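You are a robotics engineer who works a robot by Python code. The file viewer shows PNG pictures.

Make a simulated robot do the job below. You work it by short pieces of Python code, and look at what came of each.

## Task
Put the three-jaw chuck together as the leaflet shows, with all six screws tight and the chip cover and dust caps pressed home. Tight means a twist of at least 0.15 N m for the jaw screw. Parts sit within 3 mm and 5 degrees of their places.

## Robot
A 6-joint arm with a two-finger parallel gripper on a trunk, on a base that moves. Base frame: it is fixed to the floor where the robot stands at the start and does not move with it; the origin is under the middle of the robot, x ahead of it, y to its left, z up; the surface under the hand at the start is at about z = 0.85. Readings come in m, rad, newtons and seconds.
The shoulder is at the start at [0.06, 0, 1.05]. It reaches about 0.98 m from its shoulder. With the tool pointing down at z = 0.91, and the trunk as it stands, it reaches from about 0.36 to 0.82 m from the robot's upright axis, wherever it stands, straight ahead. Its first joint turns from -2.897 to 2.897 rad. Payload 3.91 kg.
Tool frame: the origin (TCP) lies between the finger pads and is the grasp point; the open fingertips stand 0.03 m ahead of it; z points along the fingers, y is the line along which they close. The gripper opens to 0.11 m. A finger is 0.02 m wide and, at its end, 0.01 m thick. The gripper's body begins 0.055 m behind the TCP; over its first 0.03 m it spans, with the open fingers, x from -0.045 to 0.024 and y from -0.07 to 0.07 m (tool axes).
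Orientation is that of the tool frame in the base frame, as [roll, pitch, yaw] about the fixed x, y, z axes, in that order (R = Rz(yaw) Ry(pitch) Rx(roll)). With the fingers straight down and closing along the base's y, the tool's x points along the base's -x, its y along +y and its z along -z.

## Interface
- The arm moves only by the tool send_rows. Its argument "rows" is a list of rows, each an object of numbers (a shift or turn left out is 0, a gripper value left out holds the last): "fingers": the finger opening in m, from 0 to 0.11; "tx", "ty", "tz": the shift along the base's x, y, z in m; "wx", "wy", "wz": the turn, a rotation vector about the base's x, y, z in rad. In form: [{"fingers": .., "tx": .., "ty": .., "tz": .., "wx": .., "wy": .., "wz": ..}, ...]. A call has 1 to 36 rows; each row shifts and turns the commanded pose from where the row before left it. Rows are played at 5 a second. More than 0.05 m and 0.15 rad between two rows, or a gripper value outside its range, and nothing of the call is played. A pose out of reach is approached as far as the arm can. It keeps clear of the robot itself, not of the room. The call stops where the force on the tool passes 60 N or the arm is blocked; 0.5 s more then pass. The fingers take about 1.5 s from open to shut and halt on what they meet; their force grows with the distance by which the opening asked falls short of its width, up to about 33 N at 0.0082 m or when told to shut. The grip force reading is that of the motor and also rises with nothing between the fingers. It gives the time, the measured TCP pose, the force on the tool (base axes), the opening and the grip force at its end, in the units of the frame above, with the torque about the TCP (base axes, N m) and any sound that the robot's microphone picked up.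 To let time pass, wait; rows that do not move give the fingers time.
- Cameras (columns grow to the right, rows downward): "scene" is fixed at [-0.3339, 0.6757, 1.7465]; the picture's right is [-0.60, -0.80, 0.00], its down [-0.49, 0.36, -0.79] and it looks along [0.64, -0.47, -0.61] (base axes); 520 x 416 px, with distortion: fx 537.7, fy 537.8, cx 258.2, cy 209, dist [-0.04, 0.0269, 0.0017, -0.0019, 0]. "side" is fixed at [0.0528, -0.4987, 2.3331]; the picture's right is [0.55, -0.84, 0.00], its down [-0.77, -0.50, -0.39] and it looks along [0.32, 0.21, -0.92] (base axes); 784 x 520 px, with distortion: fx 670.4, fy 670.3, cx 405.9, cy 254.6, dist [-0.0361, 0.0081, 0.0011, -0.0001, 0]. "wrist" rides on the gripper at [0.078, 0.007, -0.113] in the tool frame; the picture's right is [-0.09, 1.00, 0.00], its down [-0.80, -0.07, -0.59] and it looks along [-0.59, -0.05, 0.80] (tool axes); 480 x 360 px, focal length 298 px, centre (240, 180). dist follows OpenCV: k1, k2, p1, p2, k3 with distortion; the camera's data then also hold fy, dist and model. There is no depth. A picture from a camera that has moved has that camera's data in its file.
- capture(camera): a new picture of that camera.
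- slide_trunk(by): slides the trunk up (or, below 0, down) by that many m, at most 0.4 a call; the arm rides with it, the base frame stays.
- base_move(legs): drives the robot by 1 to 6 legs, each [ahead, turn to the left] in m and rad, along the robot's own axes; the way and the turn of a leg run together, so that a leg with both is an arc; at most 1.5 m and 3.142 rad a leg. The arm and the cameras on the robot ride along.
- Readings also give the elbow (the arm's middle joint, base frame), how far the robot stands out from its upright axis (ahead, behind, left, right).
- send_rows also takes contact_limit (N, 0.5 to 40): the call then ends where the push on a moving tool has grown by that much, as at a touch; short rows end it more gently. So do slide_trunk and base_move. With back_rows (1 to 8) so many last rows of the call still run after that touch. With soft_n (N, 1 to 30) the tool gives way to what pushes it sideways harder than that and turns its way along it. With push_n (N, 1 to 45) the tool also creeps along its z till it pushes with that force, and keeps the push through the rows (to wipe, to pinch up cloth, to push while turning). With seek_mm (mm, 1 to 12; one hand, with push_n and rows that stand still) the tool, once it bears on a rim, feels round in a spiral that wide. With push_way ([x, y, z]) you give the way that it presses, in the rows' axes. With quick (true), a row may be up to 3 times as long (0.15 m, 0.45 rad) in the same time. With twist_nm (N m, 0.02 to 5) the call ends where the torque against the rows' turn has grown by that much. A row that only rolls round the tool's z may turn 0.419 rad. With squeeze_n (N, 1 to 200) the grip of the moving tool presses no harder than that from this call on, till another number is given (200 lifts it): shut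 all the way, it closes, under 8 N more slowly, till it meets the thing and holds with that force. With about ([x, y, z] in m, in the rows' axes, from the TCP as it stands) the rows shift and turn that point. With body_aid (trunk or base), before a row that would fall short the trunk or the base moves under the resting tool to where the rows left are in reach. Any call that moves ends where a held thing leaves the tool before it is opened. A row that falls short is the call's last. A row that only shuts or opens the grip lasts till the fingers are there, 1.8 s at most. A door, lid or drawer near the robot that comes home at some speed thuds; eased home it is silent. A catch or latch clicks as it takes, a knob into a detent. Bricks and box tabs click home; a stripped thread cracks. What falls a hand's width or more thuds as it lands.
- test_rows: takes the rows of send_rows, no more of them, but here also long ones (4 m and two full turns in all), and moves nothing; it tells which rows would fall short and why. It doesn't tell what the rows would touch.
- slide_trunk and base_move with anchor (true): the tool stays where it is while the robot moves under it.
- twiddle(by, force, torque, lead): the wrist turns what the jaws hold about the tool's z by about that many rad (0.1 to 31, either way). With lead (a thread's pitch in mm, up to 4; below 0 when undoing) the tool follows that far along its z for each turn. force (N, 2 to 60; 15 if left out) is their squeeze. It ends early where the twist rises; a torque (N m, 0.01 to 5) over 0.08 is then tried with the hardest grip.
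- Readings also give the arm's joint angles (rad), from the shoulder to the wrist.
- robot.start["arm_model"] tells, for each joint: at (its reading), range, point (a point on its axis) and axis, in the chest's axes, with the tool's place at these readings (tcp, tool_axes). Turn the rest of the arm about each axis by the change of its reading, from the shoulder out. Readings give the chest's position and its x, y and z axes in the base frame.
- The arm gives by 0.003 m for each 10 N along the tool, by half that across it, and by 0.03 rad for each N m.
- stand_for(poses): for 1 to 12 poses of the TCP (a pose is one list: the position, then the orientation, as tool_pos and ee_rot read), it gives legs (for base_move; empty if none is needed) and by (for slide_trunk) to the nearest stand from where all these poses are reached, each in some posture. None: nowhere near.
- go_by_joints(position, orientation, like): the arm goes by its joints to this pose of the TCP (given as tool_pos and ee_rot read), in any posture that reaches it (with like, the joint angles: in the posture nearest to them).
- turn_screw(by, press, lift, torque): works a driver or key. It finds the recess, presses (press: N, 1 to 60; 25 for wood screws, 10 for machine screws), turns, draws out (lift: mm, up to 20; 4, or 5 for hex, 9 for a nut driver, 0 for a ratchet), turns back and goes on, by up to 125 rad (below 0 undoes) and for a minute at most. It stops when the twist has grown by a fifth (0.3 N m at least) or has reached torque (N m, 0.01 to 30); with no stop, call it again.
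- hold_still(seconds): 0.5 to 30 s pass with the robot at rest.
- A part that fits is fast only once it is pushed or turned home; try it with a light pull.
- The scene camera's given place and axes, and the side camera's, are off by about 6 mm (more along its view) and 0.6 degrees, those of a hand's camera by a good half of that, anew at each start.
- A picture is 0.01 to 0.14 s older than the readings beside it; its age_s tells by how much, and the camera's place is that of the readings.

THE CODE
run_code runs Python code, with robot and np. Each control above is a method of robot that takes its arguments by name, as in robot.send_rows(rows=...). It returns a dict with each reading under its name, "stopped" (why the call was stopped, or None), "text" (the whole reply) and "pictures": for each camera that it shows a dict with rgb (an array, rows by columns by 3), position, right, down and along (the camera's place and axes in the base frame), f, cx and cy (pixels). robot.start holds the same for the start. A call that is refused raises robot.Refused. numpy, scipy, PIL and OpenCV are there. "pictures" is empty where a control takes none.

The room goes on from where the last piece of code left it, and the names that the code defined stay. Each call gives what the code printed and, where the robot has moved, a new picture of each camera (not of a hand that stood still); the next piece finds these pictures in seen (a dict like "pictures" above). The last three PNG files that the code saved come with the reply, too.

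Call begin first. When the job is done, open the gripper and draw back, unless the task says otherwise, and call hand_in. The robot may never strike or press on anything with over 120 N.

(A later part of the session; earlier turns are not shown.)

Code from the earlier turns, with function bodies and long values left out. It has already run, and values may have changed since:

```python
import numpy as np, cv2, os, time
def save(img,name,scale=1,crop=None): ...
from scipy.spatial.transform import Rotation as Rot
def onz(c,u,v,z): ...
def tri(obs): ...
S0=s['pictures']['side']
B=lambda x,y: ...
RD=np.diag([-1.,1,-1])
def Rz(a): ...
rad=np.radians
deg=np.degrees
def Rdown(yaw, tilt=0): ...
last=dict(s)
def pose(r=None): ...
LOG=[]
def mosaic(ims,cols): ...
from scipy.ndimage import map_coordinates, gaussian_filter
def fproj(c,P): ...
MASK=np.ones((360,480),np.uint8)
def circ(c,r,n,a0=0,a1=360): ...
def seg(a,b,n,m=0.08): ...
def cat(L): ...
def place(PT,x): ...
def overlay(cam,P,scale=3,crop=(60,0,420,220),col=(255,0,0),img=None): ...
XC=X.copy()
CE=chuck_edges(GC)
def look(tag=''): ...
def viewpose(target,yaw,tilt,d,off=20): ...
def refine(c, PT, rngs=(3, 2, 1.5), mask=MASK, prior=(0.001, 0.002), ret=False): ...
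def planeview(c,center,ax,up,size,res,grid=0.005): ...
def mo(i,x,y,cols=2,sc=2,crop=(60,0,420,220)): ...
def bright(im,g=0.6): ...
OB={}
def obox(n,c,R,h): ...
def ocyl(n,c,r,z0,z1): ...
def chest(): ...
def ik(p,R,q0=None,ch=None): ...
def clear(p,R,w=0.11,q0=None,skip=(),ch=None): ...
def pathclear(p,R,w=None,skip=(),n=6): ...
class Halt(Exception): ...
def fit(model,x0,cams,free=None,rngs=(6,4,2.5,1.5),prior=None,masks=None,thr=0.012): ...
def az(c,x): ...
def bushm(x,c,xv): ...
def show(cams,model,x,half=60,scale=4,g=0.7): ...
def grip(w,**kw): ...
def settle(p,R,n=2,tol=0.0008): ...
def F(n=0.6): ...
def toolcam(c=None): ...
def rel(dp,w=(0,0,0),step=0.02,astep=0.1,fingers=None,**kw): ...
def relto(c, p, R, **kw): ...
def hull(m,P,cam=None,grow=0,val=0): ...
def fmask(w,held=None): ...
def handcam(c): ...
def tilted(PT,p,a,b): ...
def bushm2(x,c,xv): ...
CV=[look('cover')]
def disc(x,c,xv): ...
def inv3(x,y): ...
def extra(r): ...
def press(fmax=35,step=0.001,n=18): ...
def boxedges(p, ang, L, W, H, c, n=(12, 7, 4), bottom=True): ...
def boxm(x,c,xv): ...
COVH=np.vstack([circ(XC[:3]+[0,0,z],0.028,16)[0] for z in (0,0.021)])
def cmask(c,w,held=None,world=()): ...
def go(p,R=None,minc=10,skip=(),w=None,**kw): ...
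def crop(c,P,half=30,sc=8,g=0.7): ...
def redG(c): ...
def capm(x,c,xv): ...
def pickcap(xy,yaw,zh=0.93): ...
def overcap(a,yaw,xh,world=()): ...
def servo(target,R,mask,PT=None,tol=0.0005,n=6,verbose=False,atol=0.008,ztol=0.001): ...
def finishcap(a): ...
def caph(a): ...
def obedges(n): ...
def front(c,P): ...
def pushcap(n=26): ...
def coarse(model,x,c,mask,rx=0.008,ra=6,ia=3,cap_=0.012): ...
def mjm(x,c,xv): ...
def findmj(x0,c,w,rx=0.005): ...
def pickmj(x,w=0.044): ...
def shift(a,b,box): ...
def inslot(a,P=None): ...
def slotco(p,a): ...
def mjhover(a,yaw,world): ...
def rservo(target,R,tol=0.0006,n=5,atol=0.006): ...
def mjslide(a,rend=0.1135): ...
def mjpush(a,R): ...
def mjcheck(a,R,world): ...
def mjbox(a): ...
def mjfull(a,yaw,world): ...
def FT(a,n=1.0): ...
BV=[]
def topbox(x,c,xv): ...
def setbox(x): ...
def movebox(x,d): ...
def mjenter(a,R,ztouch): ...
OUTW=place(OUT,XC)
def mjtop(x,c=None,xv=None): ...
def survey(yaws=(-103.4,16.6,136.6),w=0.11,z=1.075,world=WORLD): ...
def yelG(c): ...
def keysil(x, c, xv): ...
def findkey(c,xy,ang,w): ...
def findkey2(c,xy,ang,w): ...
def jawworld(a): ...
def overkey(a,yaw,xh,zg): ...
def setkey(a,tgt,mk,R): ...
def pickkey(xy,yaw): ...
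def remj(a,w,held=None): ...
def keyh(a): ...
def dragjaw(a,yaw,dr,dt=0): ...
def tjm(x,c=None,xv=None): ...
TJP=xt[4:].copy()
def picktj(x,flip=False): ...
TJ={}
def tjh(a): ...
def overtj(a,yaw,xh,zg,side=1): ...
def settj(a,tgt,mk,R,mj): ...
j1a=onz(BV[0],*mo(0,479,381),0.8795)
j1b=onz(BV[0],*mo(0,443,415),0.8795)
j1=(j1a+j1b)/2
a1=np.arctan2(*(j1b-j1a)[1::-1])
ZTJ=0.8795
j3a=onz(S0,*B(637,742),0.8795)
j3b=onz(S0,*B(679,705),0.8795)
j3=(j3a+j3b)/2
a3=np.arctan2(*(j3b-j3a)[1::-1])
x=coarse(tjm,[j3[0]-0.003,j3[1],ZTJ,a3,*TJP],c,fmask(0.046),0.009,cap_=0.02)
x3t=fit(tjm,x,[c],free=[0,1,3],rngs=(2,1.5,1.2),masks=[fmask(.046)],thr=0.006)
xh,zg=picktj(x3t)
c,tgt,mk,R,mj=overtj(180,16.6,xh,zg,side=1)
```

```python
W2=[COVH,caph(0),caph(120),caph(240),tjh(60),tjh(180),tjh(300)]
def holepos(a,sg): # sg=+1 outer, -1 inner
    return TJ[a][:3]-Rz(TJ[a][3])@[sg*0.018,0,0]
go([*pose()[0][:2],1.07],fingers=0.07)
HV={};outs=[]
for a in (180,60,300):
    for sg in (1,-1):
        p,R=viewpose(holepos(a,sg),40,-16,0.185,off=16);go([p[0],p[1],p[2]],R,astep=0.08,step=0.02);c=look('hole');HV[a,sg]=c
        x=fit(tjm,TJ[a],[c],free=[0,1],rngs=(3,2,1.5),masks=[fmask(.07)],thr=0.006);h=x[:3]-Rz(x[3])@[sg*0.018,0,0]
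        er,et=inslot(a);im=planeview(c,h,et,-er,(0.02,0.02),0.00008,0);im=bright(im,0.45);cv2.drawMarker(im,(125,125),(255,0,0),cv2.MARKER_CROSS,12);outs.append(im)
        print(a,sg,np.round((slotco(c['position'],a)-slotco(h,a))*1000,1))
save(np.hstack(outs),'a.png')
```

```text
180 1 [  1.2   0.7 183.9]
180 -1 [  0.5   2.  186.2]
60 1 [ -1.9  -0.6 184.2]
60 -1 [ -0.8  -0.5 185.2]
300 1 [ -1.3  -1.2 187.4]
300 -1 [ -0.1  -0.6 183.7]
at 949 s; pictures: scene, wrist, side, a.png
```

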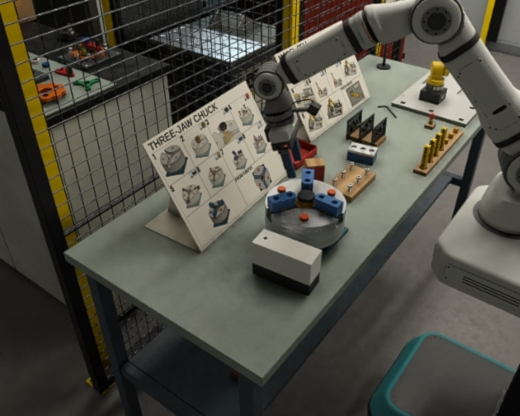

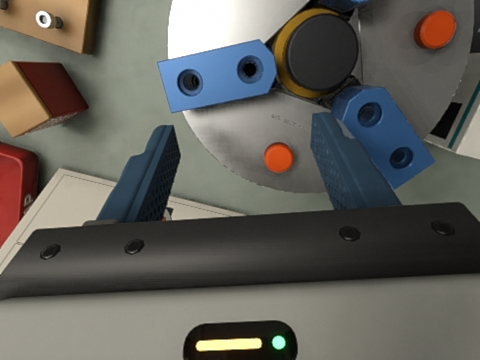

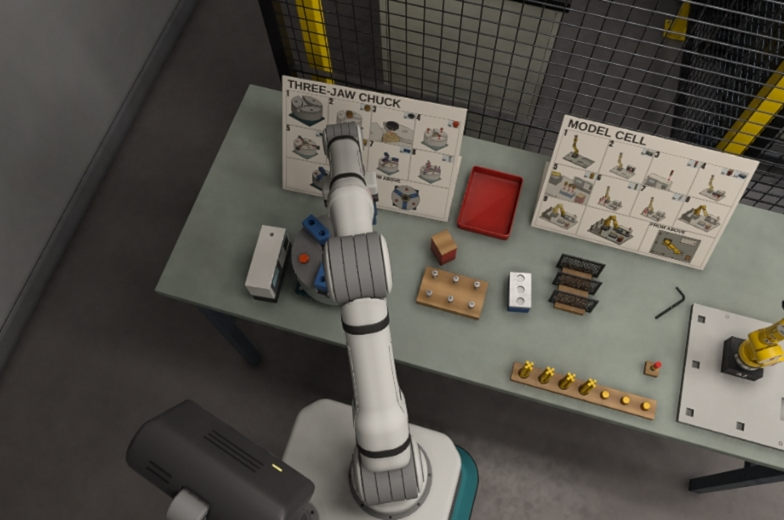

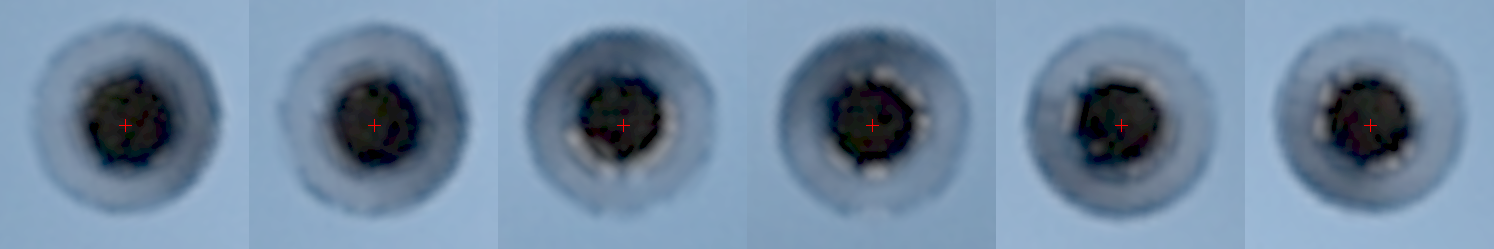

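```python
sc0=np.array([0.555,-0.297,0.893])
go([0.54,-0.2,1.06],Rdown(16.6),fingers=0.11);grip(0.11)
SCV=[]
for yaw,tilt,d in [(16.6,-8,0.21),(106.6,0,0.22),(16.6,25,0.22)]:
    p,R=viewpose(sc0,yaw,tilt,d);print(clear(p,R))
    go([p[0],p[1],1.03],R,astep=0.1);go(p,R,step=0.02);SCV.append(look('screws'));go([p[0],p[1],1.03],R)
save(bright(mosaic([cv2.resize(c['rgb'][:220,60:420],None,fx=2,fy=2,interpolation=cv2.INTER_CUBIC) for c in SCV],2)),'a.png')
```

```text
([(44, 'redbox', 'finger'), (49, 'screws', 'finger'), (78, 'bluebox', 'finger')], array([ 0.04,  0.5 ,  0.  ,  1.95, -0.01,  0.83, -0.04]), 0.0, 0.61)
([(41, 'redbox', 'finger'), (61, 'screws', 'finger'), (106, 'table', 'finger')], array([ 0.03,  0.41,  0.  ,  2.07,  0.  ,  0.66, -1.61]), 0.0, 0.5)
([(51, 'screws', 'finger'), (82, 'redbox', 'finger'), (87, 'bluebox', 'finger')], array([ 0.06,  0.25,  0.  ,  2.47, -0.89, -0.03,  0.83]), 0.0, 0.09)
Traceback (most recent call last):
  File "code90", line 7, in <module>
    go([p[0],p[1],1.03],R,astep=0.1);go(p,R,step=0.02);SCV.append(look('screws'));go([p[0],p[1],1.03],R)
                                     ~~^^^^^^^^^^^^^^^
  File "code45", line 9, in go
    if 'contact_limit' not in kw and np.linalg.norm(pose()[0]-p)>0.006: raise Halt('short '+r['text'])
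                                                                        ^^^^^^^^^^^^^^^^^^^^^^^^^^^^^^
Halt: short t: 965.8
tool_pos: [0.5184, -0.3132, 0.9841]
ee_rot: [-3.131, 0.426, -2.853]
contact_force: [0.0, 0.2, 0.6]
wrist_torque: [0.03, -0.02, 0.0]
gripper_width: 0.1098
grasp_force: 0.1
joint angles: [0.054, 0.23, 0.0, 2.464, 0.578, 0.023, -0.627]
elbow: [0.2459, -0.378, 1.4889]
out of reach, approached as far as the arm can: row 3 (row 3: the arm can't take that pose from this posture; short by 0.007 m and 0.0 rad)
joints allow a turn about the tool's z of: [4.712, -2.618]
trunk travel left (down, up): [-0.533, 0.077]
robot x, y, heading: [0.0636, -0.4297, 0.29]
stands out: [0.488, 0.26, 0.263, 0.263]
chest position: [0.0653, -0.4267, 1.1088]
chest axes: [[0.9587, 0.2845, -0.0002], [-0.2845, 0.9587, -0.0001], [0.0001, 0.0001, 1.0]]
at 966 s; pictures: scene, wrist, side
```

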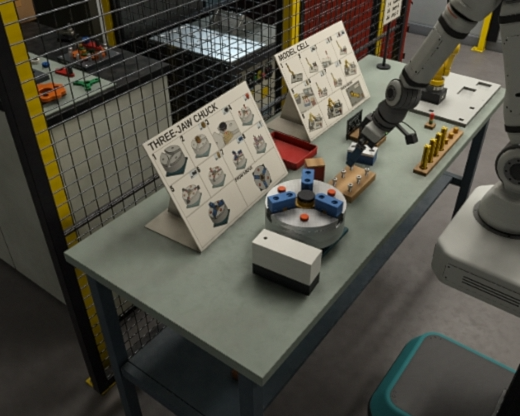

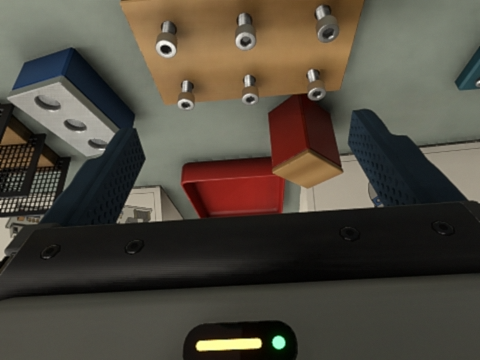

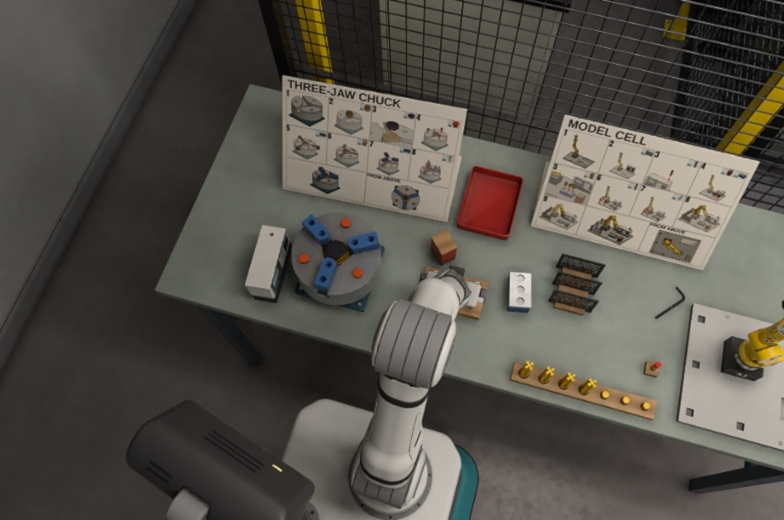

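```python
SCV.append(look('screws'))
rel([0,0,0.03],step=0.01);go([0.53,-0.31,1.03],Rdown(16.6),astep=0.06,step=0.02)
def pathclear(p,R,w=None,skip=(),n=6):
    p0,R0=pose();R=R0 if R is None else R;wv=Rot.from_matrix(R@R0.T).as_rotvec();q=None;worst=(999,);w=last['gripper_width'] if w is None else w;emax=0;lmin=9
    for t in np.linspace(0,1,n+1)[1:]:
        o,q,e,l=clear(p0+(np.array(p)-p0)*t,Rot.from_rotvec(wv*t).as_matrix()@R0,w,q,skip);worst=min(worst,o[0]);emax=max(emax,e);lmin=min(lmin,l,abs(q[5])-0.15)
    return worst,emax,lmin
def headm(x,c,xv):
    a=az(c,xv);return cat([circ(x[:3],x[3],20,a+80,a+280),circ(x[:3],x[4],14),circ(x[:3]-[0,0,x[5]],x[3],10,a-75,a+75)])
SC=[]
for u,v in [(166,48),(245,41),(328,33),(185,104),(251,99),(317,94)]:
    p=onz(SCV[2],u,v,0.894);x=np.array([*p,0.0064,0.0033,0.008]);obs_=[]
    for c in SCV:
        xx=coarse(headm,x,c,MASK,0.003,0,cap_=0.03);uv=fproj(c,xx[None,:3])[0];obs_.append((c,*uv))
    P,e=tri(obs_);x[:3]=P
    x=fit(headm,x,SCV,rngs=(2,1.5));SC.append(x);print(np.round(x*1000,1),fit.info)
save(np.vstack([np.hstack([show([c],headm,x,20,6) for x in SC]) for c in SCV]),'a.png')
print(onz(SCV[2],164,102,0.872),tri([(SCV[2],164,102),(CV[0],*mo(0,277,101))]))
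```

```text
[ 536.  -356.4  892.8    6.     3.2    8.5] (88, 132, 0.19)
[ 521.9 -308.2  891.9    6.1    3.3    8. ] (118, 132, 0.29)
[ 507.  -260.   892.9    6.5    3.3    7.5] (117, 132, 0.21)
[ 583.6 -341.6  892.6    6.3    3.7    7.5] (97, 132, 0.24)
[ 570.3 -293.6  890.9    6.4    3.5    6.6] (102, 132, 0.25)
[ 555.3 -245.8  893.2    6.4    3.2    8. ] (123, 132, 0.23)
[ 0.6061 -0.3604  0.872 ] (array([ 0.6092, -0.36  ,  0.8689]), [0.0006909954409857272, 0.0006909954409857862])
at 969 s; pictures: scene, wrist, side, a.png
```

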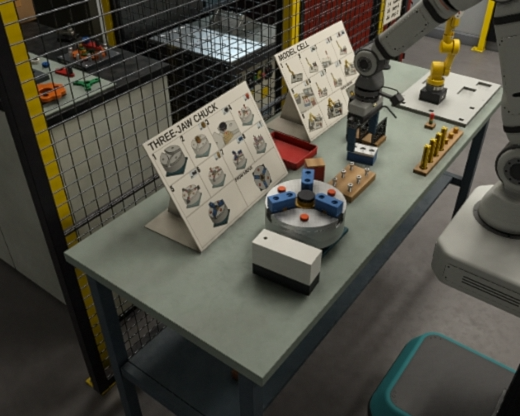

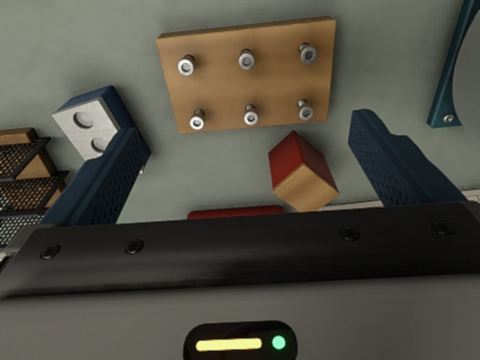

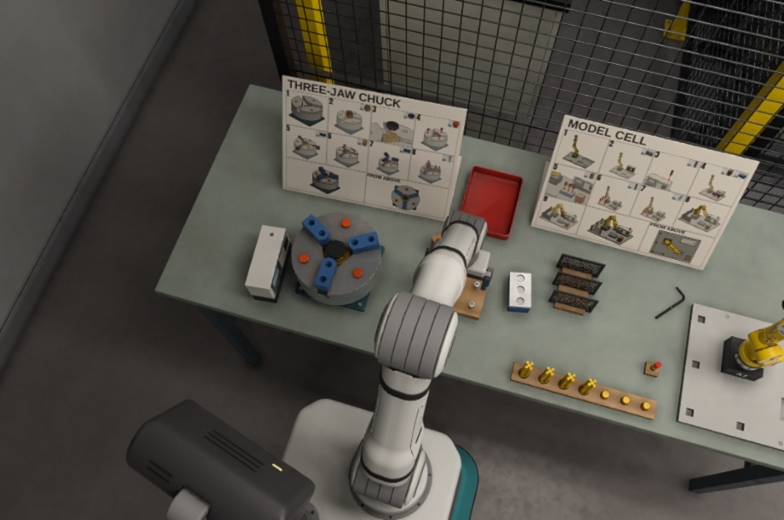

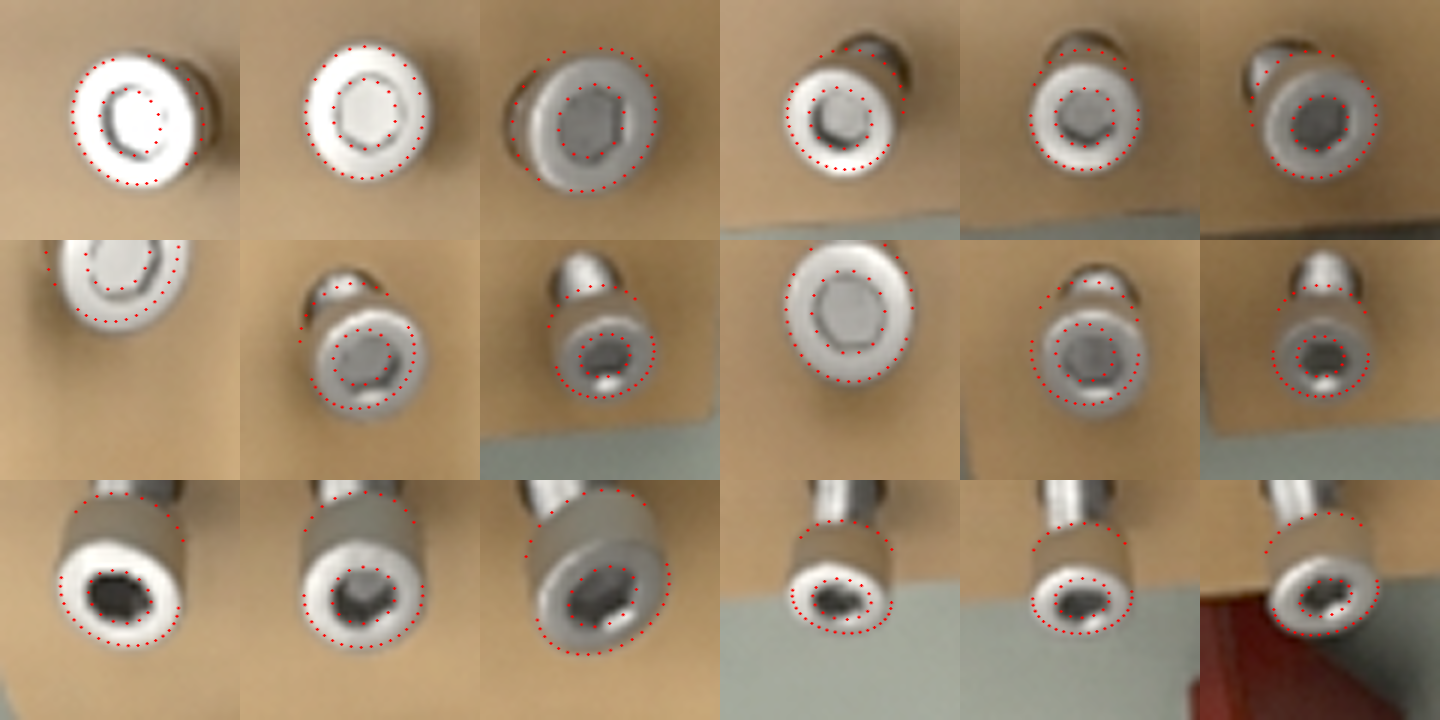

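```python
HP=[0.0064,0.0033,0.008];ZS=0.8928
obox('screws',[0.5457,-0.301,0.86],Rz(rad(16.6)),[0.043,0.075,0.01])
for i,x in enumerate(SC): ocyl(f'sc{i}',x,0.0065,0.86,0.893)
def pickscrew(i,yaw=16.6):
    x=SC[i].copy();R=Rdown(yaw);w=0.028
    go([x[0],x[1],max(1.0,pose()[0][2])],R,fingers=w);grip(w);go([x[0],x[1],0.945],R,step=0.02,skip=(f'sc{i}',))
    c=look('screw');x[2]=ZS;x[3:]=HP;x=coarse(headm,x,c,fmask(w),0.003,0,cap_=0.03);x=fit(headm,x,[c],free=[0,1],rngs=(2,1.5),masks=[fmask(w)]);print('screw',x[:2],SC[i][:2],fit.info)
    r=relto(c,[x[0],x[1],0.9145],R,step=0.008,contact_limit=4);assert not r['stopped']
    grip(0,squeeze_n=20);c=look();zg=c['tp'][2];print('w',last['gripper_width'],'zg',zg,last['contact_force']);assert 0.01<last['gripper_width']<0.015
    r=rel([0,0,0.03],step=0.004,contact_limit=6);assert not r['stopped'];rel([0,0,0.03],step=0.015);OB.pop(f'sc{i}',None)
    h=handcam(look('screw held'))
    xh=fit(headm,[0,0,ZS-zg,*HP],[h],free=[0,1],rngs=(3,2,1.5),masks=[fmask(.013)],prior=np.array([.003,.0005,.0003,1,1,1]));print('held',xh[:3]*1000,fit.info)
    return xh,zg,h
xh,zg,h=pickscrew(2)
P=np.vstack([headm(xh,h,xh)[0]]+[circ(xh[:3]-[0,0,0.008+L],0.004,9,110,250)[0] for L in (0.025,0.03,0.035)])
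k=dict(h);k['rgb']=bright(h['rgb']);save(np.hstack([overlay(k,P,8,(210,85,280,165)),cv2.resize(k['rgb'][85:165,210:280],None,fx=8,fy=8,interpolation=cv2.INTER_CUBIC)]),'a.png')
```

```text
screw [ 0.5079 -0.2604] [ 0.507 -0.26 ] (43, 44, 0.25)
w 0.0116 zg 0.9136758888707618 [0.0, 0.1, 1.4]
held [  0.4562  -0.4447 -20.8759] (37, 44, 0.45)
at 979 s; pictures: scene, wrist, side, a.png
```

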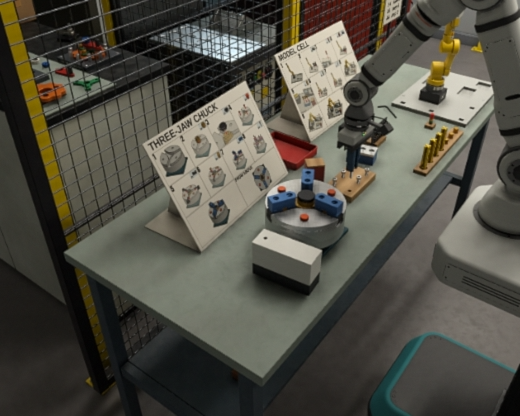

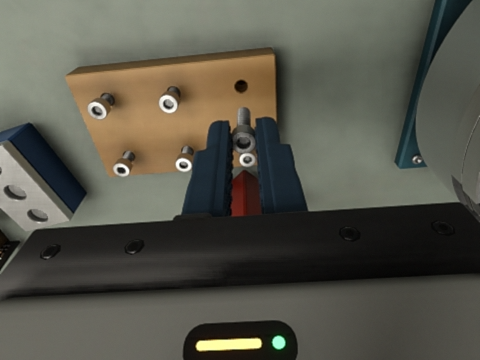

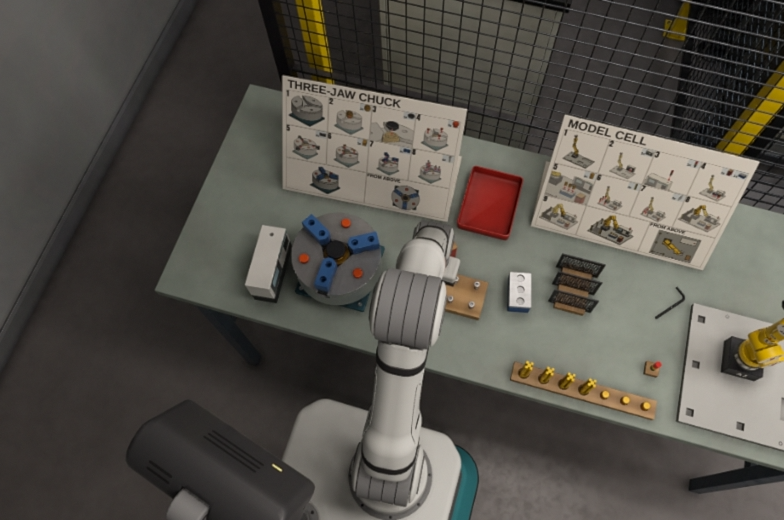

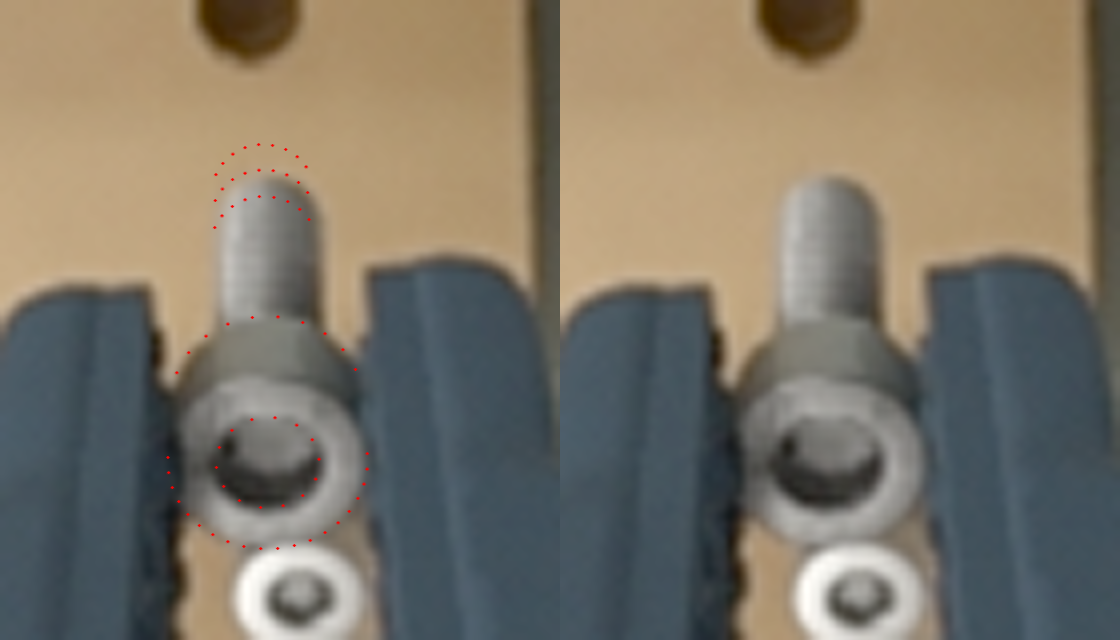

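```python
def tjm(x,c=None,xv=None):
    L,W,rc=x[4:7];ch=0.007;l=[];o=-0.0005  # origin midway between the holes
    for sg in (1,-1):
        l+=[circ([sg*0.018,0,0],rc,24),seg([-L/2+o,sg*W/2,0],[L/2-ch+o,sg*W/2,0],20,.05),seg([L/2-ch+o,sg*W/2,0],[L/2+o,sg*0.005,0],5,.15)]
    l+=[seg([-L/2+o,-W/2,0],[-L/2+o,W/2,0],12,.1),seg([L/2+o,-.005,0],[L/2+o,.005,0],4,.15)]
    P,T=cat(l);M=Rz(x[3]);return P@M.T+x[:3],T@M.T
HL=[]
for k_,c in HV.items():
    c2=refine(c,OUTW,mask=cmask(c,0.07,None,W2));HL.append(c2)
for a in TJ:
    x=TJ[a].copy();x[2]=XC[2]+0.032;x[6]=0.0074
    x=fit(tjm,x,HL,rngs=(2.5,2,1.5),masks=[fmask(.07)]*6,thr=0.006,prior=np.array([.002,.002,.001,.02,.001,.001,.001]));TJ[a]=x
    print(a,np.round(slotco(x[:3],a)*1000,1),round(deg(x[3]-XC[3])-a-180,2),x[4:]*1000,fit.info)
def ALLW(): return cat([OUTW]+[tjm(TJ[a]) for a in TJ])
SCH=np.vstack([circ([0,0,z],r,12)[0] for z,r in ((0.021,0.007),(0.029,0.007),(0.059,0.0045))])
PLACED=[]
def schull(a,sg): return np.vstack([circ(holepos(a,sg)+[0,0,z],0.007,12)[0] for z in (0,0.012)])
def overhole(a,sg,yaw,xh,zg):
    R=Rdown(yaw);H=holepos(a,sg);tip=zg-(ZS-0.038)
    tgt=H+[0,0,tip+0.003]-R@RD@[xh[0],xh[1]*0.3,0]
    go([*pose()[0][:2],1.085],step=0.03);go([tgt[0],tgt[1],1.085],R,astep=0.13);go(tgt+[0,0,0.002],R,step=0.012);c=look()
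    mk=cmask(c,0.013,SCH,[COVH]+[schull(*p) for p in PLACED])
    # the chuck's rim only where no jaw hides it
    PT=ALLW();m2=cmask(c,0.013,None,W2);uv=np.round(fproj(c,OUTW[0])).astype(int).clip(0,[479,359]);keep=np.r_[m2[uv[:,1],uv[:,0]]>0,np.ones(len(PT[0])-len(OUTW[0]),bool)]
    PT=(PT[0][keep],PT[1][keep]);c=servo(tgt,R,mk,PT,tol=0.0004);return c,tgt,mk,PT
c,tgt,mk,PT=overhole(300,1,76.6,xh,zg)
save(overlay(c,PT[0],3,(100,20,400,210)),'a.png')
```

```text
300 [63.2 -0.3 33.5] -0.22 [66.4461 29.6673  7.6277] (384, 684, 0.23)
60 [62.2 -1.8 32.8] -0.3 [66.939  29.7915  7.2746] (437, 684, 0.26)
180 [60.8  0.1 31.5] -0.22 [67.7827 30.0281  7.6469] (194, 684, 0.11)
 servo 6 [-0.11 -0.05  0.84] [-0.02  0.27 -0.01] corr [ 0.3 -0.2 -1.6] 174 0.24
at 991 s; pictures: scene, wrist, side, a.png
```

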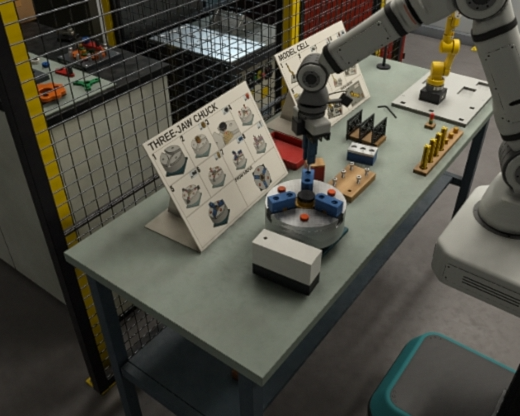

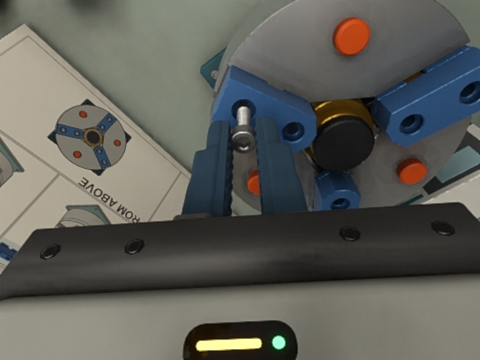

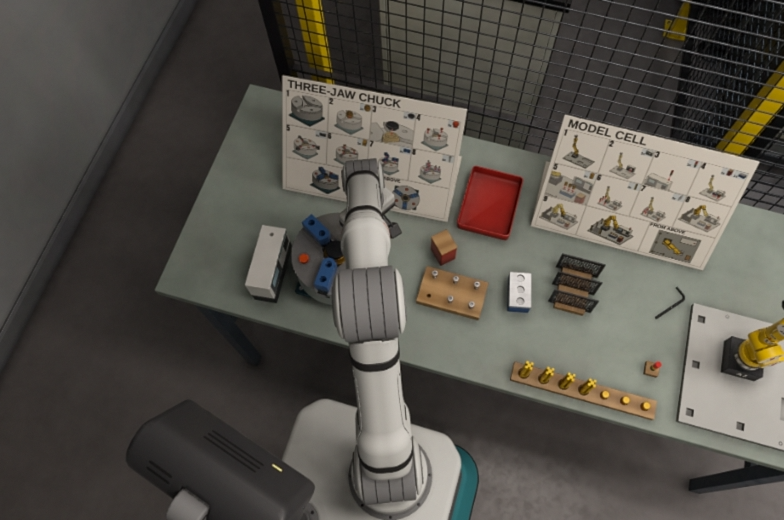

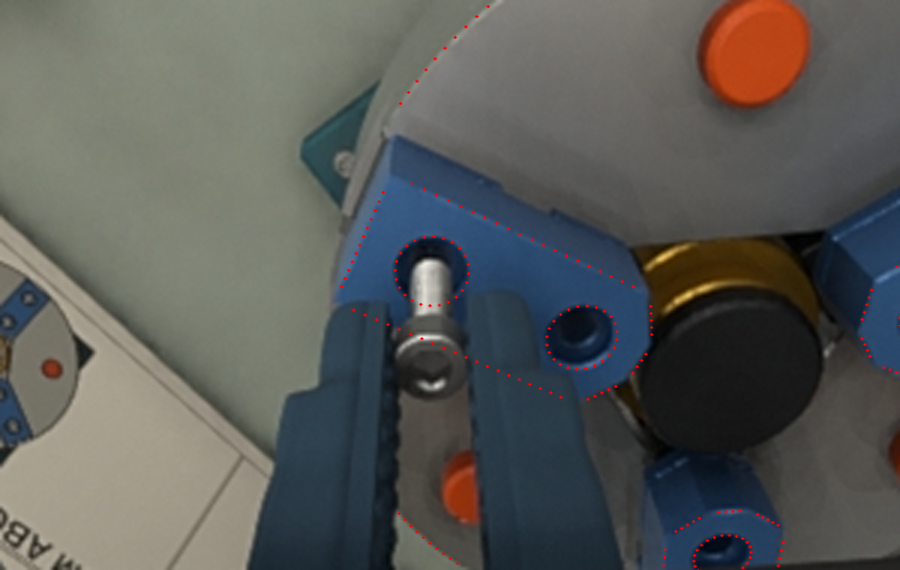

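```python
r=rel([0,0,-0.034],step=0.001,contact_limit=3);f=F();c=refine(look(),PT,mask=mk);print((c['tp']-tgt)*1000,f,extra(r)[1:])
```

```text
[ -0.4204  -0.2049 -33.4332] (array([-0.1,  0.5,  0.6]), array([ 0.03, -0.02, -0.01])) []
at 999 s; hardest force stop 74 N; pictures: scene, wrist, side
```

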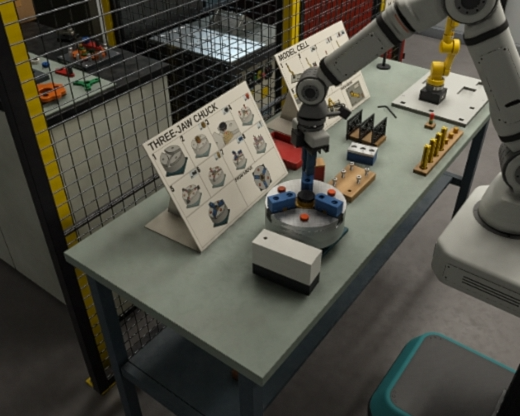

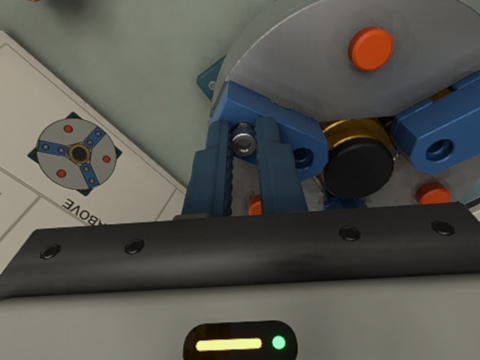

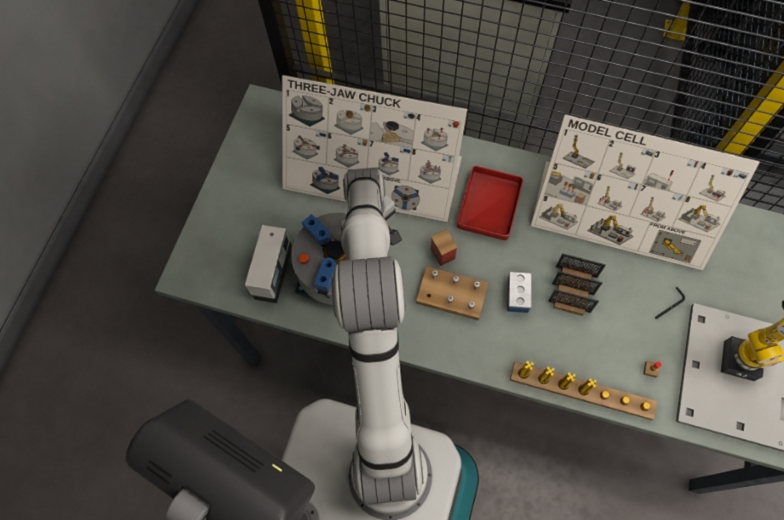

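```python
print(r['stopped'],'|',r['text']);print('----');print(last['text'])
hh=handcam(c);x1=fit(headm,xh,[hh],free=[0,1],rngs=(3,2,1.5),masks=[fmask(.013)]);print(x1*1000,xh*1000,fit.info)
save(np.hstack([cv2.resize(bright(L['rgb'][85:185,200:300]),None,fx=6,fy=6,interpolation=cv2.INTER_CUBIC) for L in (LOG[-2],LOG[-1])]),'a.png')
```

```text
None | t: 997.8
tool_pos: [0.5101, -0.1029, 1.0232]
ee_rot: [-3.138, 0.001, -1.807]
contact_force: [0.5, 0.2, -0.4]
wrist_torque: [0.01, 0.04, 0.0]
gripper_width: 0.0116
grasp_force: 17.7
joint angles: [-0.382, 0.428, 0.0, 1.904, -0.005, 0.808, -0.661]
elbow: [0.2805, -0.2845, 1.4548]
joints allow a turn about the tool's z of: [3.665, -2.269]
trunk travel left (down, up): [-0.533, 0.077]
robot x, y, heading: [0.0636, -0.4297, 0.29]
stands out: [0.58, 0.26, 0.263, 0.263]
chest position: [0.0653, -0.4267, 1.1088]
chest axes: [[0.9587, 0.2845, -0.0001], [-0.2845, 0.9587, 0.0], [0.0001, 0.0001, 1.0]]
----
t: 999.4
tool_pos: [0.5102, -0.1028, 1.0228]
ee_rot: [-3.138, 0.001, -1.807]
contact_force: [0.2, 0.4, -0.6]
mean force: [-0.11, 0.06, 0.16]
wrist_torque: [0.02, -0.02, 0.0]
gripper_width: 0.0117
grasp_force: 18.2
joint angles: [-0.382, 0.429, 0.0, 1.904, -0.005, 0.806, -0.661]
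elbow: [0.2817, -0.2845, 1.4558]
trunk travel left (down, up): [-0.533, 0.077]
robot x, y, heading: [0.0636, -0.4297, 0.29]
stands out: [0.58, 0.26, 0.263, 0.263]
chest position: [0.0654, -0.4267, 1.1088]
chest axes: [[0.9587, 0.2845, -0.0002], [-0.2845, 0.9587, -0.0001], [0.0001, 0.0001, 1.0]]
stops so far: 1, the hardest at 74 N
[  1.2107  -0.1812 -20.8759   6.4      3.3      8.    ] [  0.4562  -0.4447 -20.8759   6.4      3.3      8.    ] (30, 44, 0.32)
at 999 s; pictures: a.png
```

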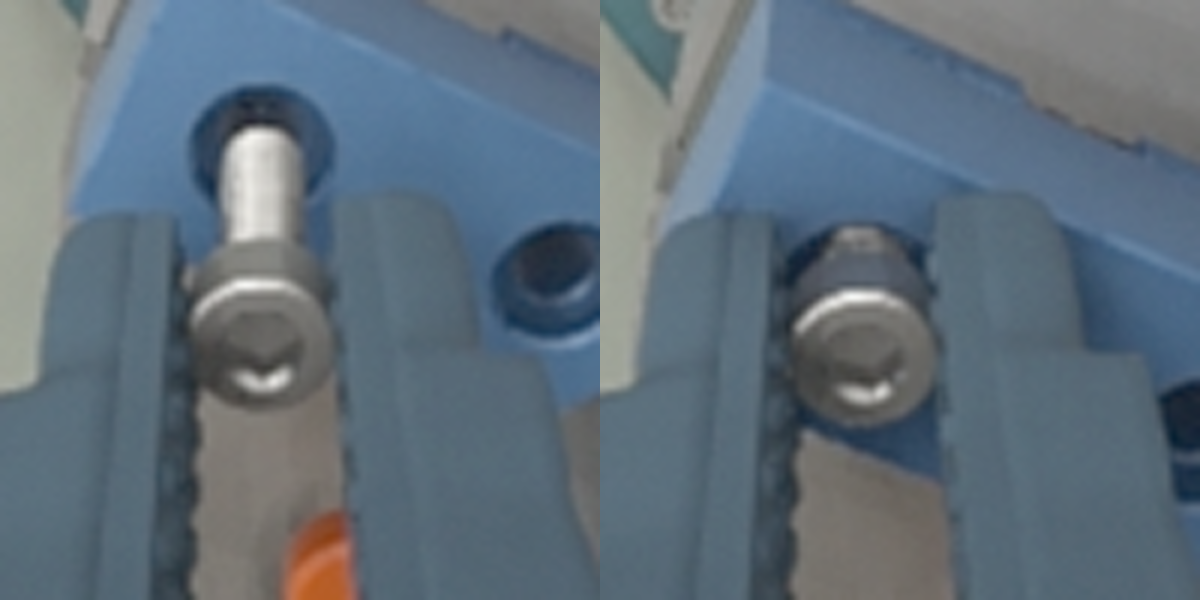

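```python
def upd(r):
    global last
    if 'tool_pos' in r: last=r
    st=r.get('stopped')
    if st and 'as much as was asked' not in st: print('  !! stop:',st[:150])
    for l in r.get('text','').split('\n'):
        if l.startswith('heard'): print('  !!',l)
    return r
grip(0.03);rel([0,0,0.02],step=0.005);c=look()
def scheck(a,sg,c,w=0.03):
    c=refine(c,OUTW,mask=cmask(c,w,None,W2))
    x=fit(tjm,TJ[a],[c],free=[0,1,3],rngs=(2.5,2,1.5),masks=[cmask(c,w,None,[schull(*p) for p in PLACED if p[0]==a])],thr=0.006);i1=fit.info
    H=x[:3]-Rz(x[3])@[sg*0.018,0,0];best=None
    def topm(y,c,xv): return cat([circ(y[:3],0.0063,24),circ(y[:3],0.0034,16)])
    Gs=gaussian_filter(c['G'].mean(2),0.7);gy,gx=np.gradient(Gs);sc=[]
    for dz in np.arange(-0.003,0.014,0.0005):
        P,T=topm(H+[0,0,dz],c,None);q=fproj(c,P);t=fproj(c,P+T*1e-4)-q;t/=np.linalg.norm(t,axis=1,keepdims=True);qq=[q[:,1],q[:,0]]
        sc.append((np.minimum(abs(-map_coordinates(gx,qq,order=1)*t[:,1]+map_coordinates(gy,qq,order=1)*t[:,0]),0.04).sum(),dz))
    dz=max(sc)[1];print(' jaw',a,np.round(slotco(x[:3],a)*1000,1),round(deg(x[3]-XC[3])-a-180,2),i1,'head above jaw',round(dz*1000,1))
    u=np.round(fproj(c,H[None])[0]).astype(int);k=dict(c);k['rgb']=bright(c['rgb'])
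    return overlay(k,topm(H+[0,0,dz],c,None)[0],6,(u[0]-30,u[1]-22,u[0]+30,u[1]+38)),dz,x
PLACED.append((300,1));o,dz,x=scheck(300,1,c);save(o,'a.png')
```

```text
jaw 300 [63.3 -0.3 33.5] -1.42 (43, 114, 0.28) head above jaw 8.5
at 1002 s; pictures: scene, wrist, side, a.png
```

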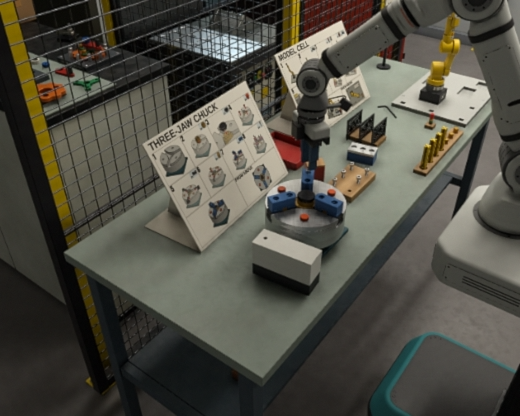

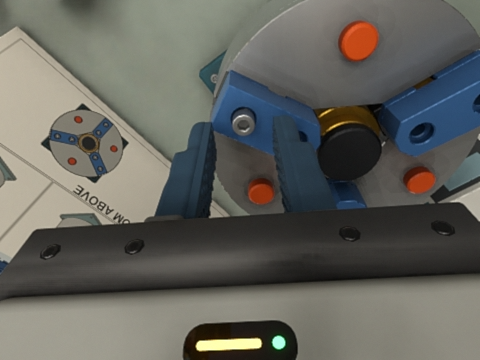

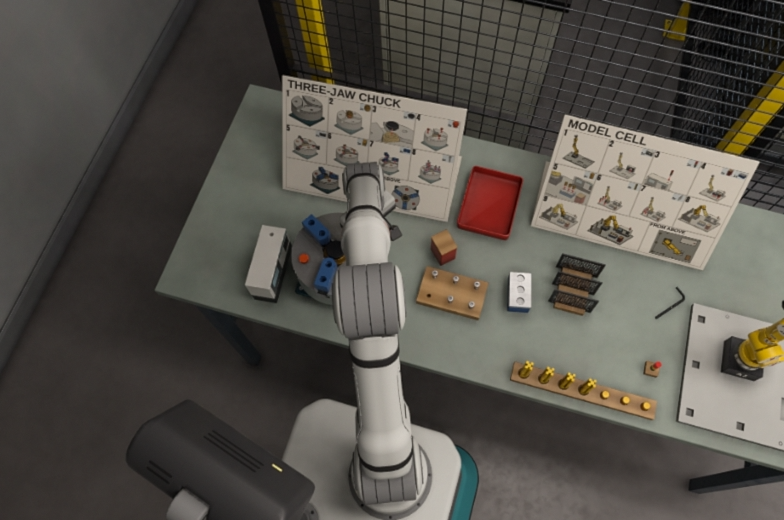

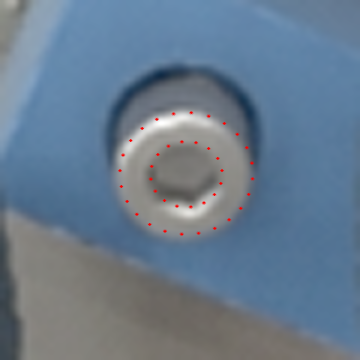

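```python
def putscrew(i,a,sg,yaw):
    go([*pose()[0][:2],1.07]);xh,zg,h=pickscrew(i)
    c,tgt,mk,PT=overhole(a,sg,yaw,xh,zg)
    r=rel([0,0,-0.027],step=0.0015,contact_limit=3);print(' down',(pose()[0][2]-tgt[2])*1000,r['contact_force'])
    if r['stopped']: return None,(c,tgt,mk,PT)
    grip(0.03);F(0.5);rel([0,0,0.02],step=0.005);c=look();PLACED.append((a,sg));o,dz,x=scheck(a,sg,c);return o,dz
o,dz=putscrew(5,300,-1,76.6)
if o is not None: save(o,'a.png')
```

```text
screw [ 0.5557 -0.2465] [ 0.5553 -0.2458] (42, 44, 0.13)
w 0.012 zg 0.9160829552114226 [0.5, 0.5, 0.3]
held [ -0.2983  -0.3234 -23.283 ] (35, 44, 0.25)
 servo 6 [ 0.67 -1.06  0.37] [-0.15  0.01 -0.1 ] corr [ 0.8 -0.1 -0.4] 232 0.35
 down -27.170272950199692 [0.4, 0.4, 0.1]
 jaw 300 [63.4 -0.6 33.5] -0.08 (61, 114, 0.19) head above jaw 9.0
at 1032 s; pictures: scene, wrist, side, a.png
```

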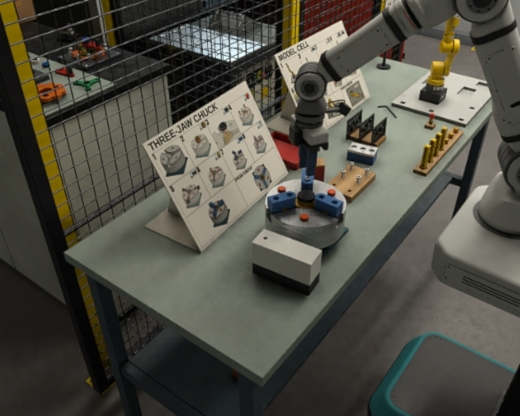

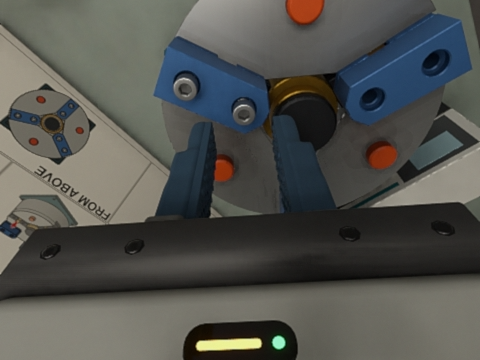

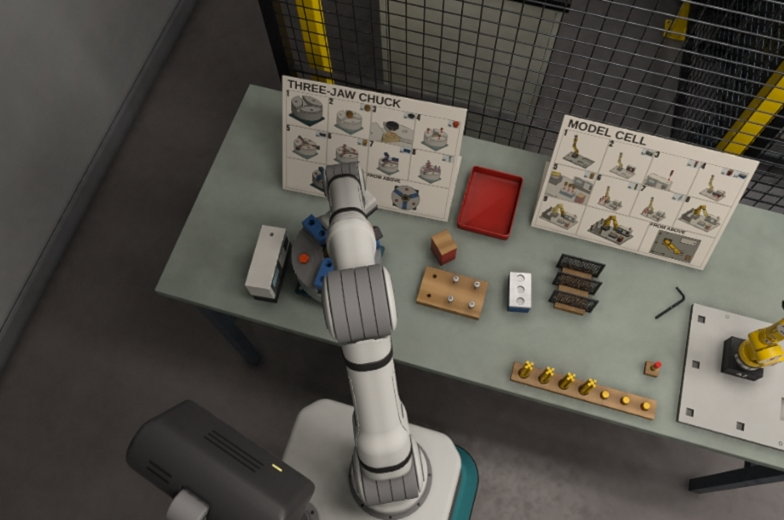

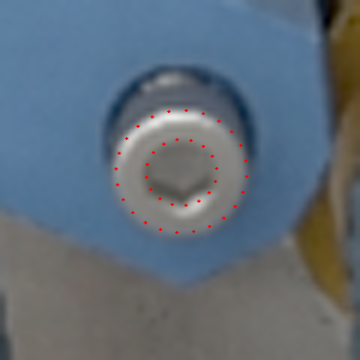

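```python
def servo(target,R,mask,PT=None,tol=0.0005,n=10,verbose=False,atol=0.008,ztol=0.0013):
    for i in range(n+1):
        c=refine(look('servo'),PT if PT is not None else place(CE,XC),mask=mask)
        dp=np.array(target)-c['tp'];w=Rot.from_matrix(R@c['tR'].T).as_rotvec()
        done=(np.linalg.norm(dp[:2])<tol*(1+0.1*i) and abs(dp[2])<ztol and np.linalg.norm(w)<atol*1.3) or i==n
        if verbose or done: print(' servo',i,np.round(dp*1000,2),np.round(deg(w),2),'corr',np.round(c['d'][:3]*1000,1),c['n'],round(c['rms'],2))
        if done: return c
        g=1 if np.linalg.norm(dp)>0.003 else (0.7 if i<2 else 0.45)
        rel(dp*g,w*0.6 if np.linalg.norm(w)>atol else (0,0,0),step=0.01)
outs=[]
for i,a,sg,yaw in [(1,180,1,76.6),(4,180,-1,76.6)]:
    o,dz=putscrew(i,a,sg,yaw)
    if o is None: break
    outs.append(o)
    if dz>0.011: break
save(np.hstack(outs),'a.png')
```

```text
screw [ 0.522  -0.3081] [ 0.5219 -0.3082] (43, 44, 0.27)
w 0.0121 zg 0.9144867480895241 [0.7, 0.2, -0.7]
held [ -1.4538  -0.4994 -21.6867] (36, 44, 0.34)
 servo 1 [-0.29 -0.2   0.5 ] [-0.1   0.05 -0.06] corr [-1.  -0.4  0.8] 189 0.24
 down -29.401833653601052 [-0.4, -0.7, -0.7]
 jaw 180 [60.7 -0.2 31.5] -0.27 (50, 114, 0.19) head above jaw 5.5
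screw [ 0.57  -0.294] [ 0.5703 -0.2936] (43, 44, 0.14)
w 0.0119 zg 0.9144710736406664 [0.5, -0.9, 0.8]
held [  0.0305  -0.5314 -21.6711] (38, 44, 0.47)
 servo 1 [ 0.4  -0.12  0.65] [ 0.03  0.21 -0.24] corr [-0.7  0.1  0.2] 167 0.25
 down -27.886159204743464 [-0.6, -1.1, -0.1]
 jaw 180 [61.2  0.3 31.5] -0.31 (59, 114, 0.13) head above jaw 8.5
at 1085 s; pictures: scene, wrist, side, a.png
```

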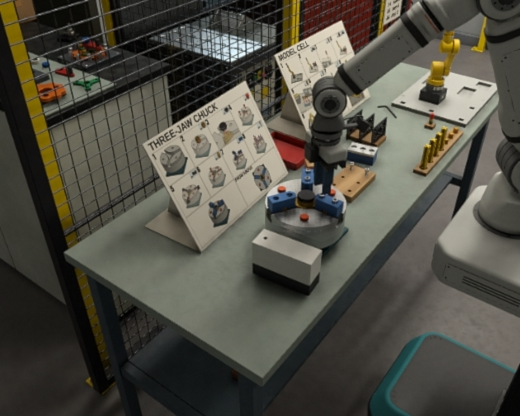

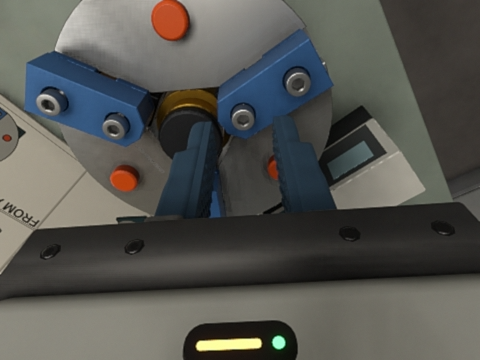

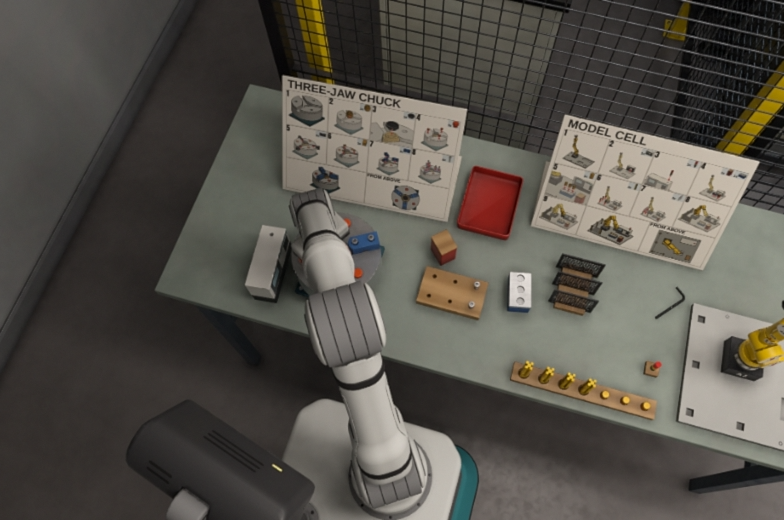

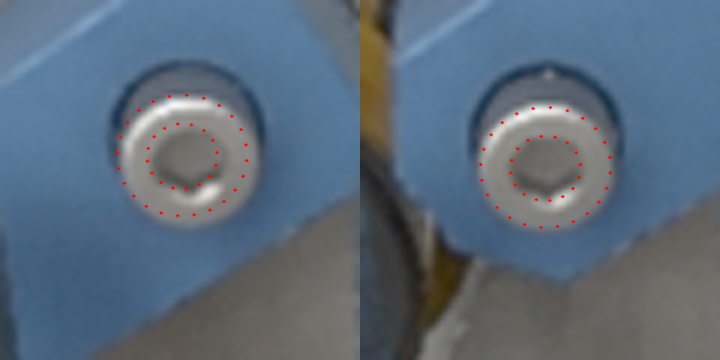

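```python
outs=[]
for i,a,sg,yaw in [(0,60,1,16.6),(3,60,-1,16.6)]:
    o,dz=putscrew(i,a,sg,yaw)
    if o is None: break
    outs.append(o)
    if dz>0.0115: break
save(np.hstack(outs),'a.png')
```

```text
screw [ 0.5369 -0.3565] [ 0.536  -0.3564] (42, 44, 0.16)
w 0.0119 zg 0.9139909438807399 [-0.4, -0.1, 0.8]
held [  0.3814  -0.4867 -21.1909] (36, 44, 0.27)
 servo 2 [ 0.24 -0.06 -0.04] [ 0.01 -0.    0.13] corr [ 0.1  0.2 -0.3] 189 0.21
 down -25.455454972628022 [-0.5, 0.6, -0.6]
 jaw 60 [62.3 -1.6 32.8] -0.02 (81, 114, 0.15) head above jaw 5.5
screw [ 0.5818 -0.3413] [ 0.5836 -0.3416] (27, 44, 0.53)
w 0.0119 zg 0.9135304339687123 [0.6, 0.0, -0.2]
held [  0.3574   0.3072 -20.7304] (26, 44, 0.44)
 servo 0 [ 0.39 -0.06 -0.22] [-0.05  0.04  0.22] corr [ 0.3  0.2 -0.8] 181 0.23
  STOP: stopped in row 10: the force on the tool changed by as much as was ask
 down -11.394945060600348 [0.6, 0.5, 0.2]
at 1135 s; pictures: scene, wrist, side, a.png
```

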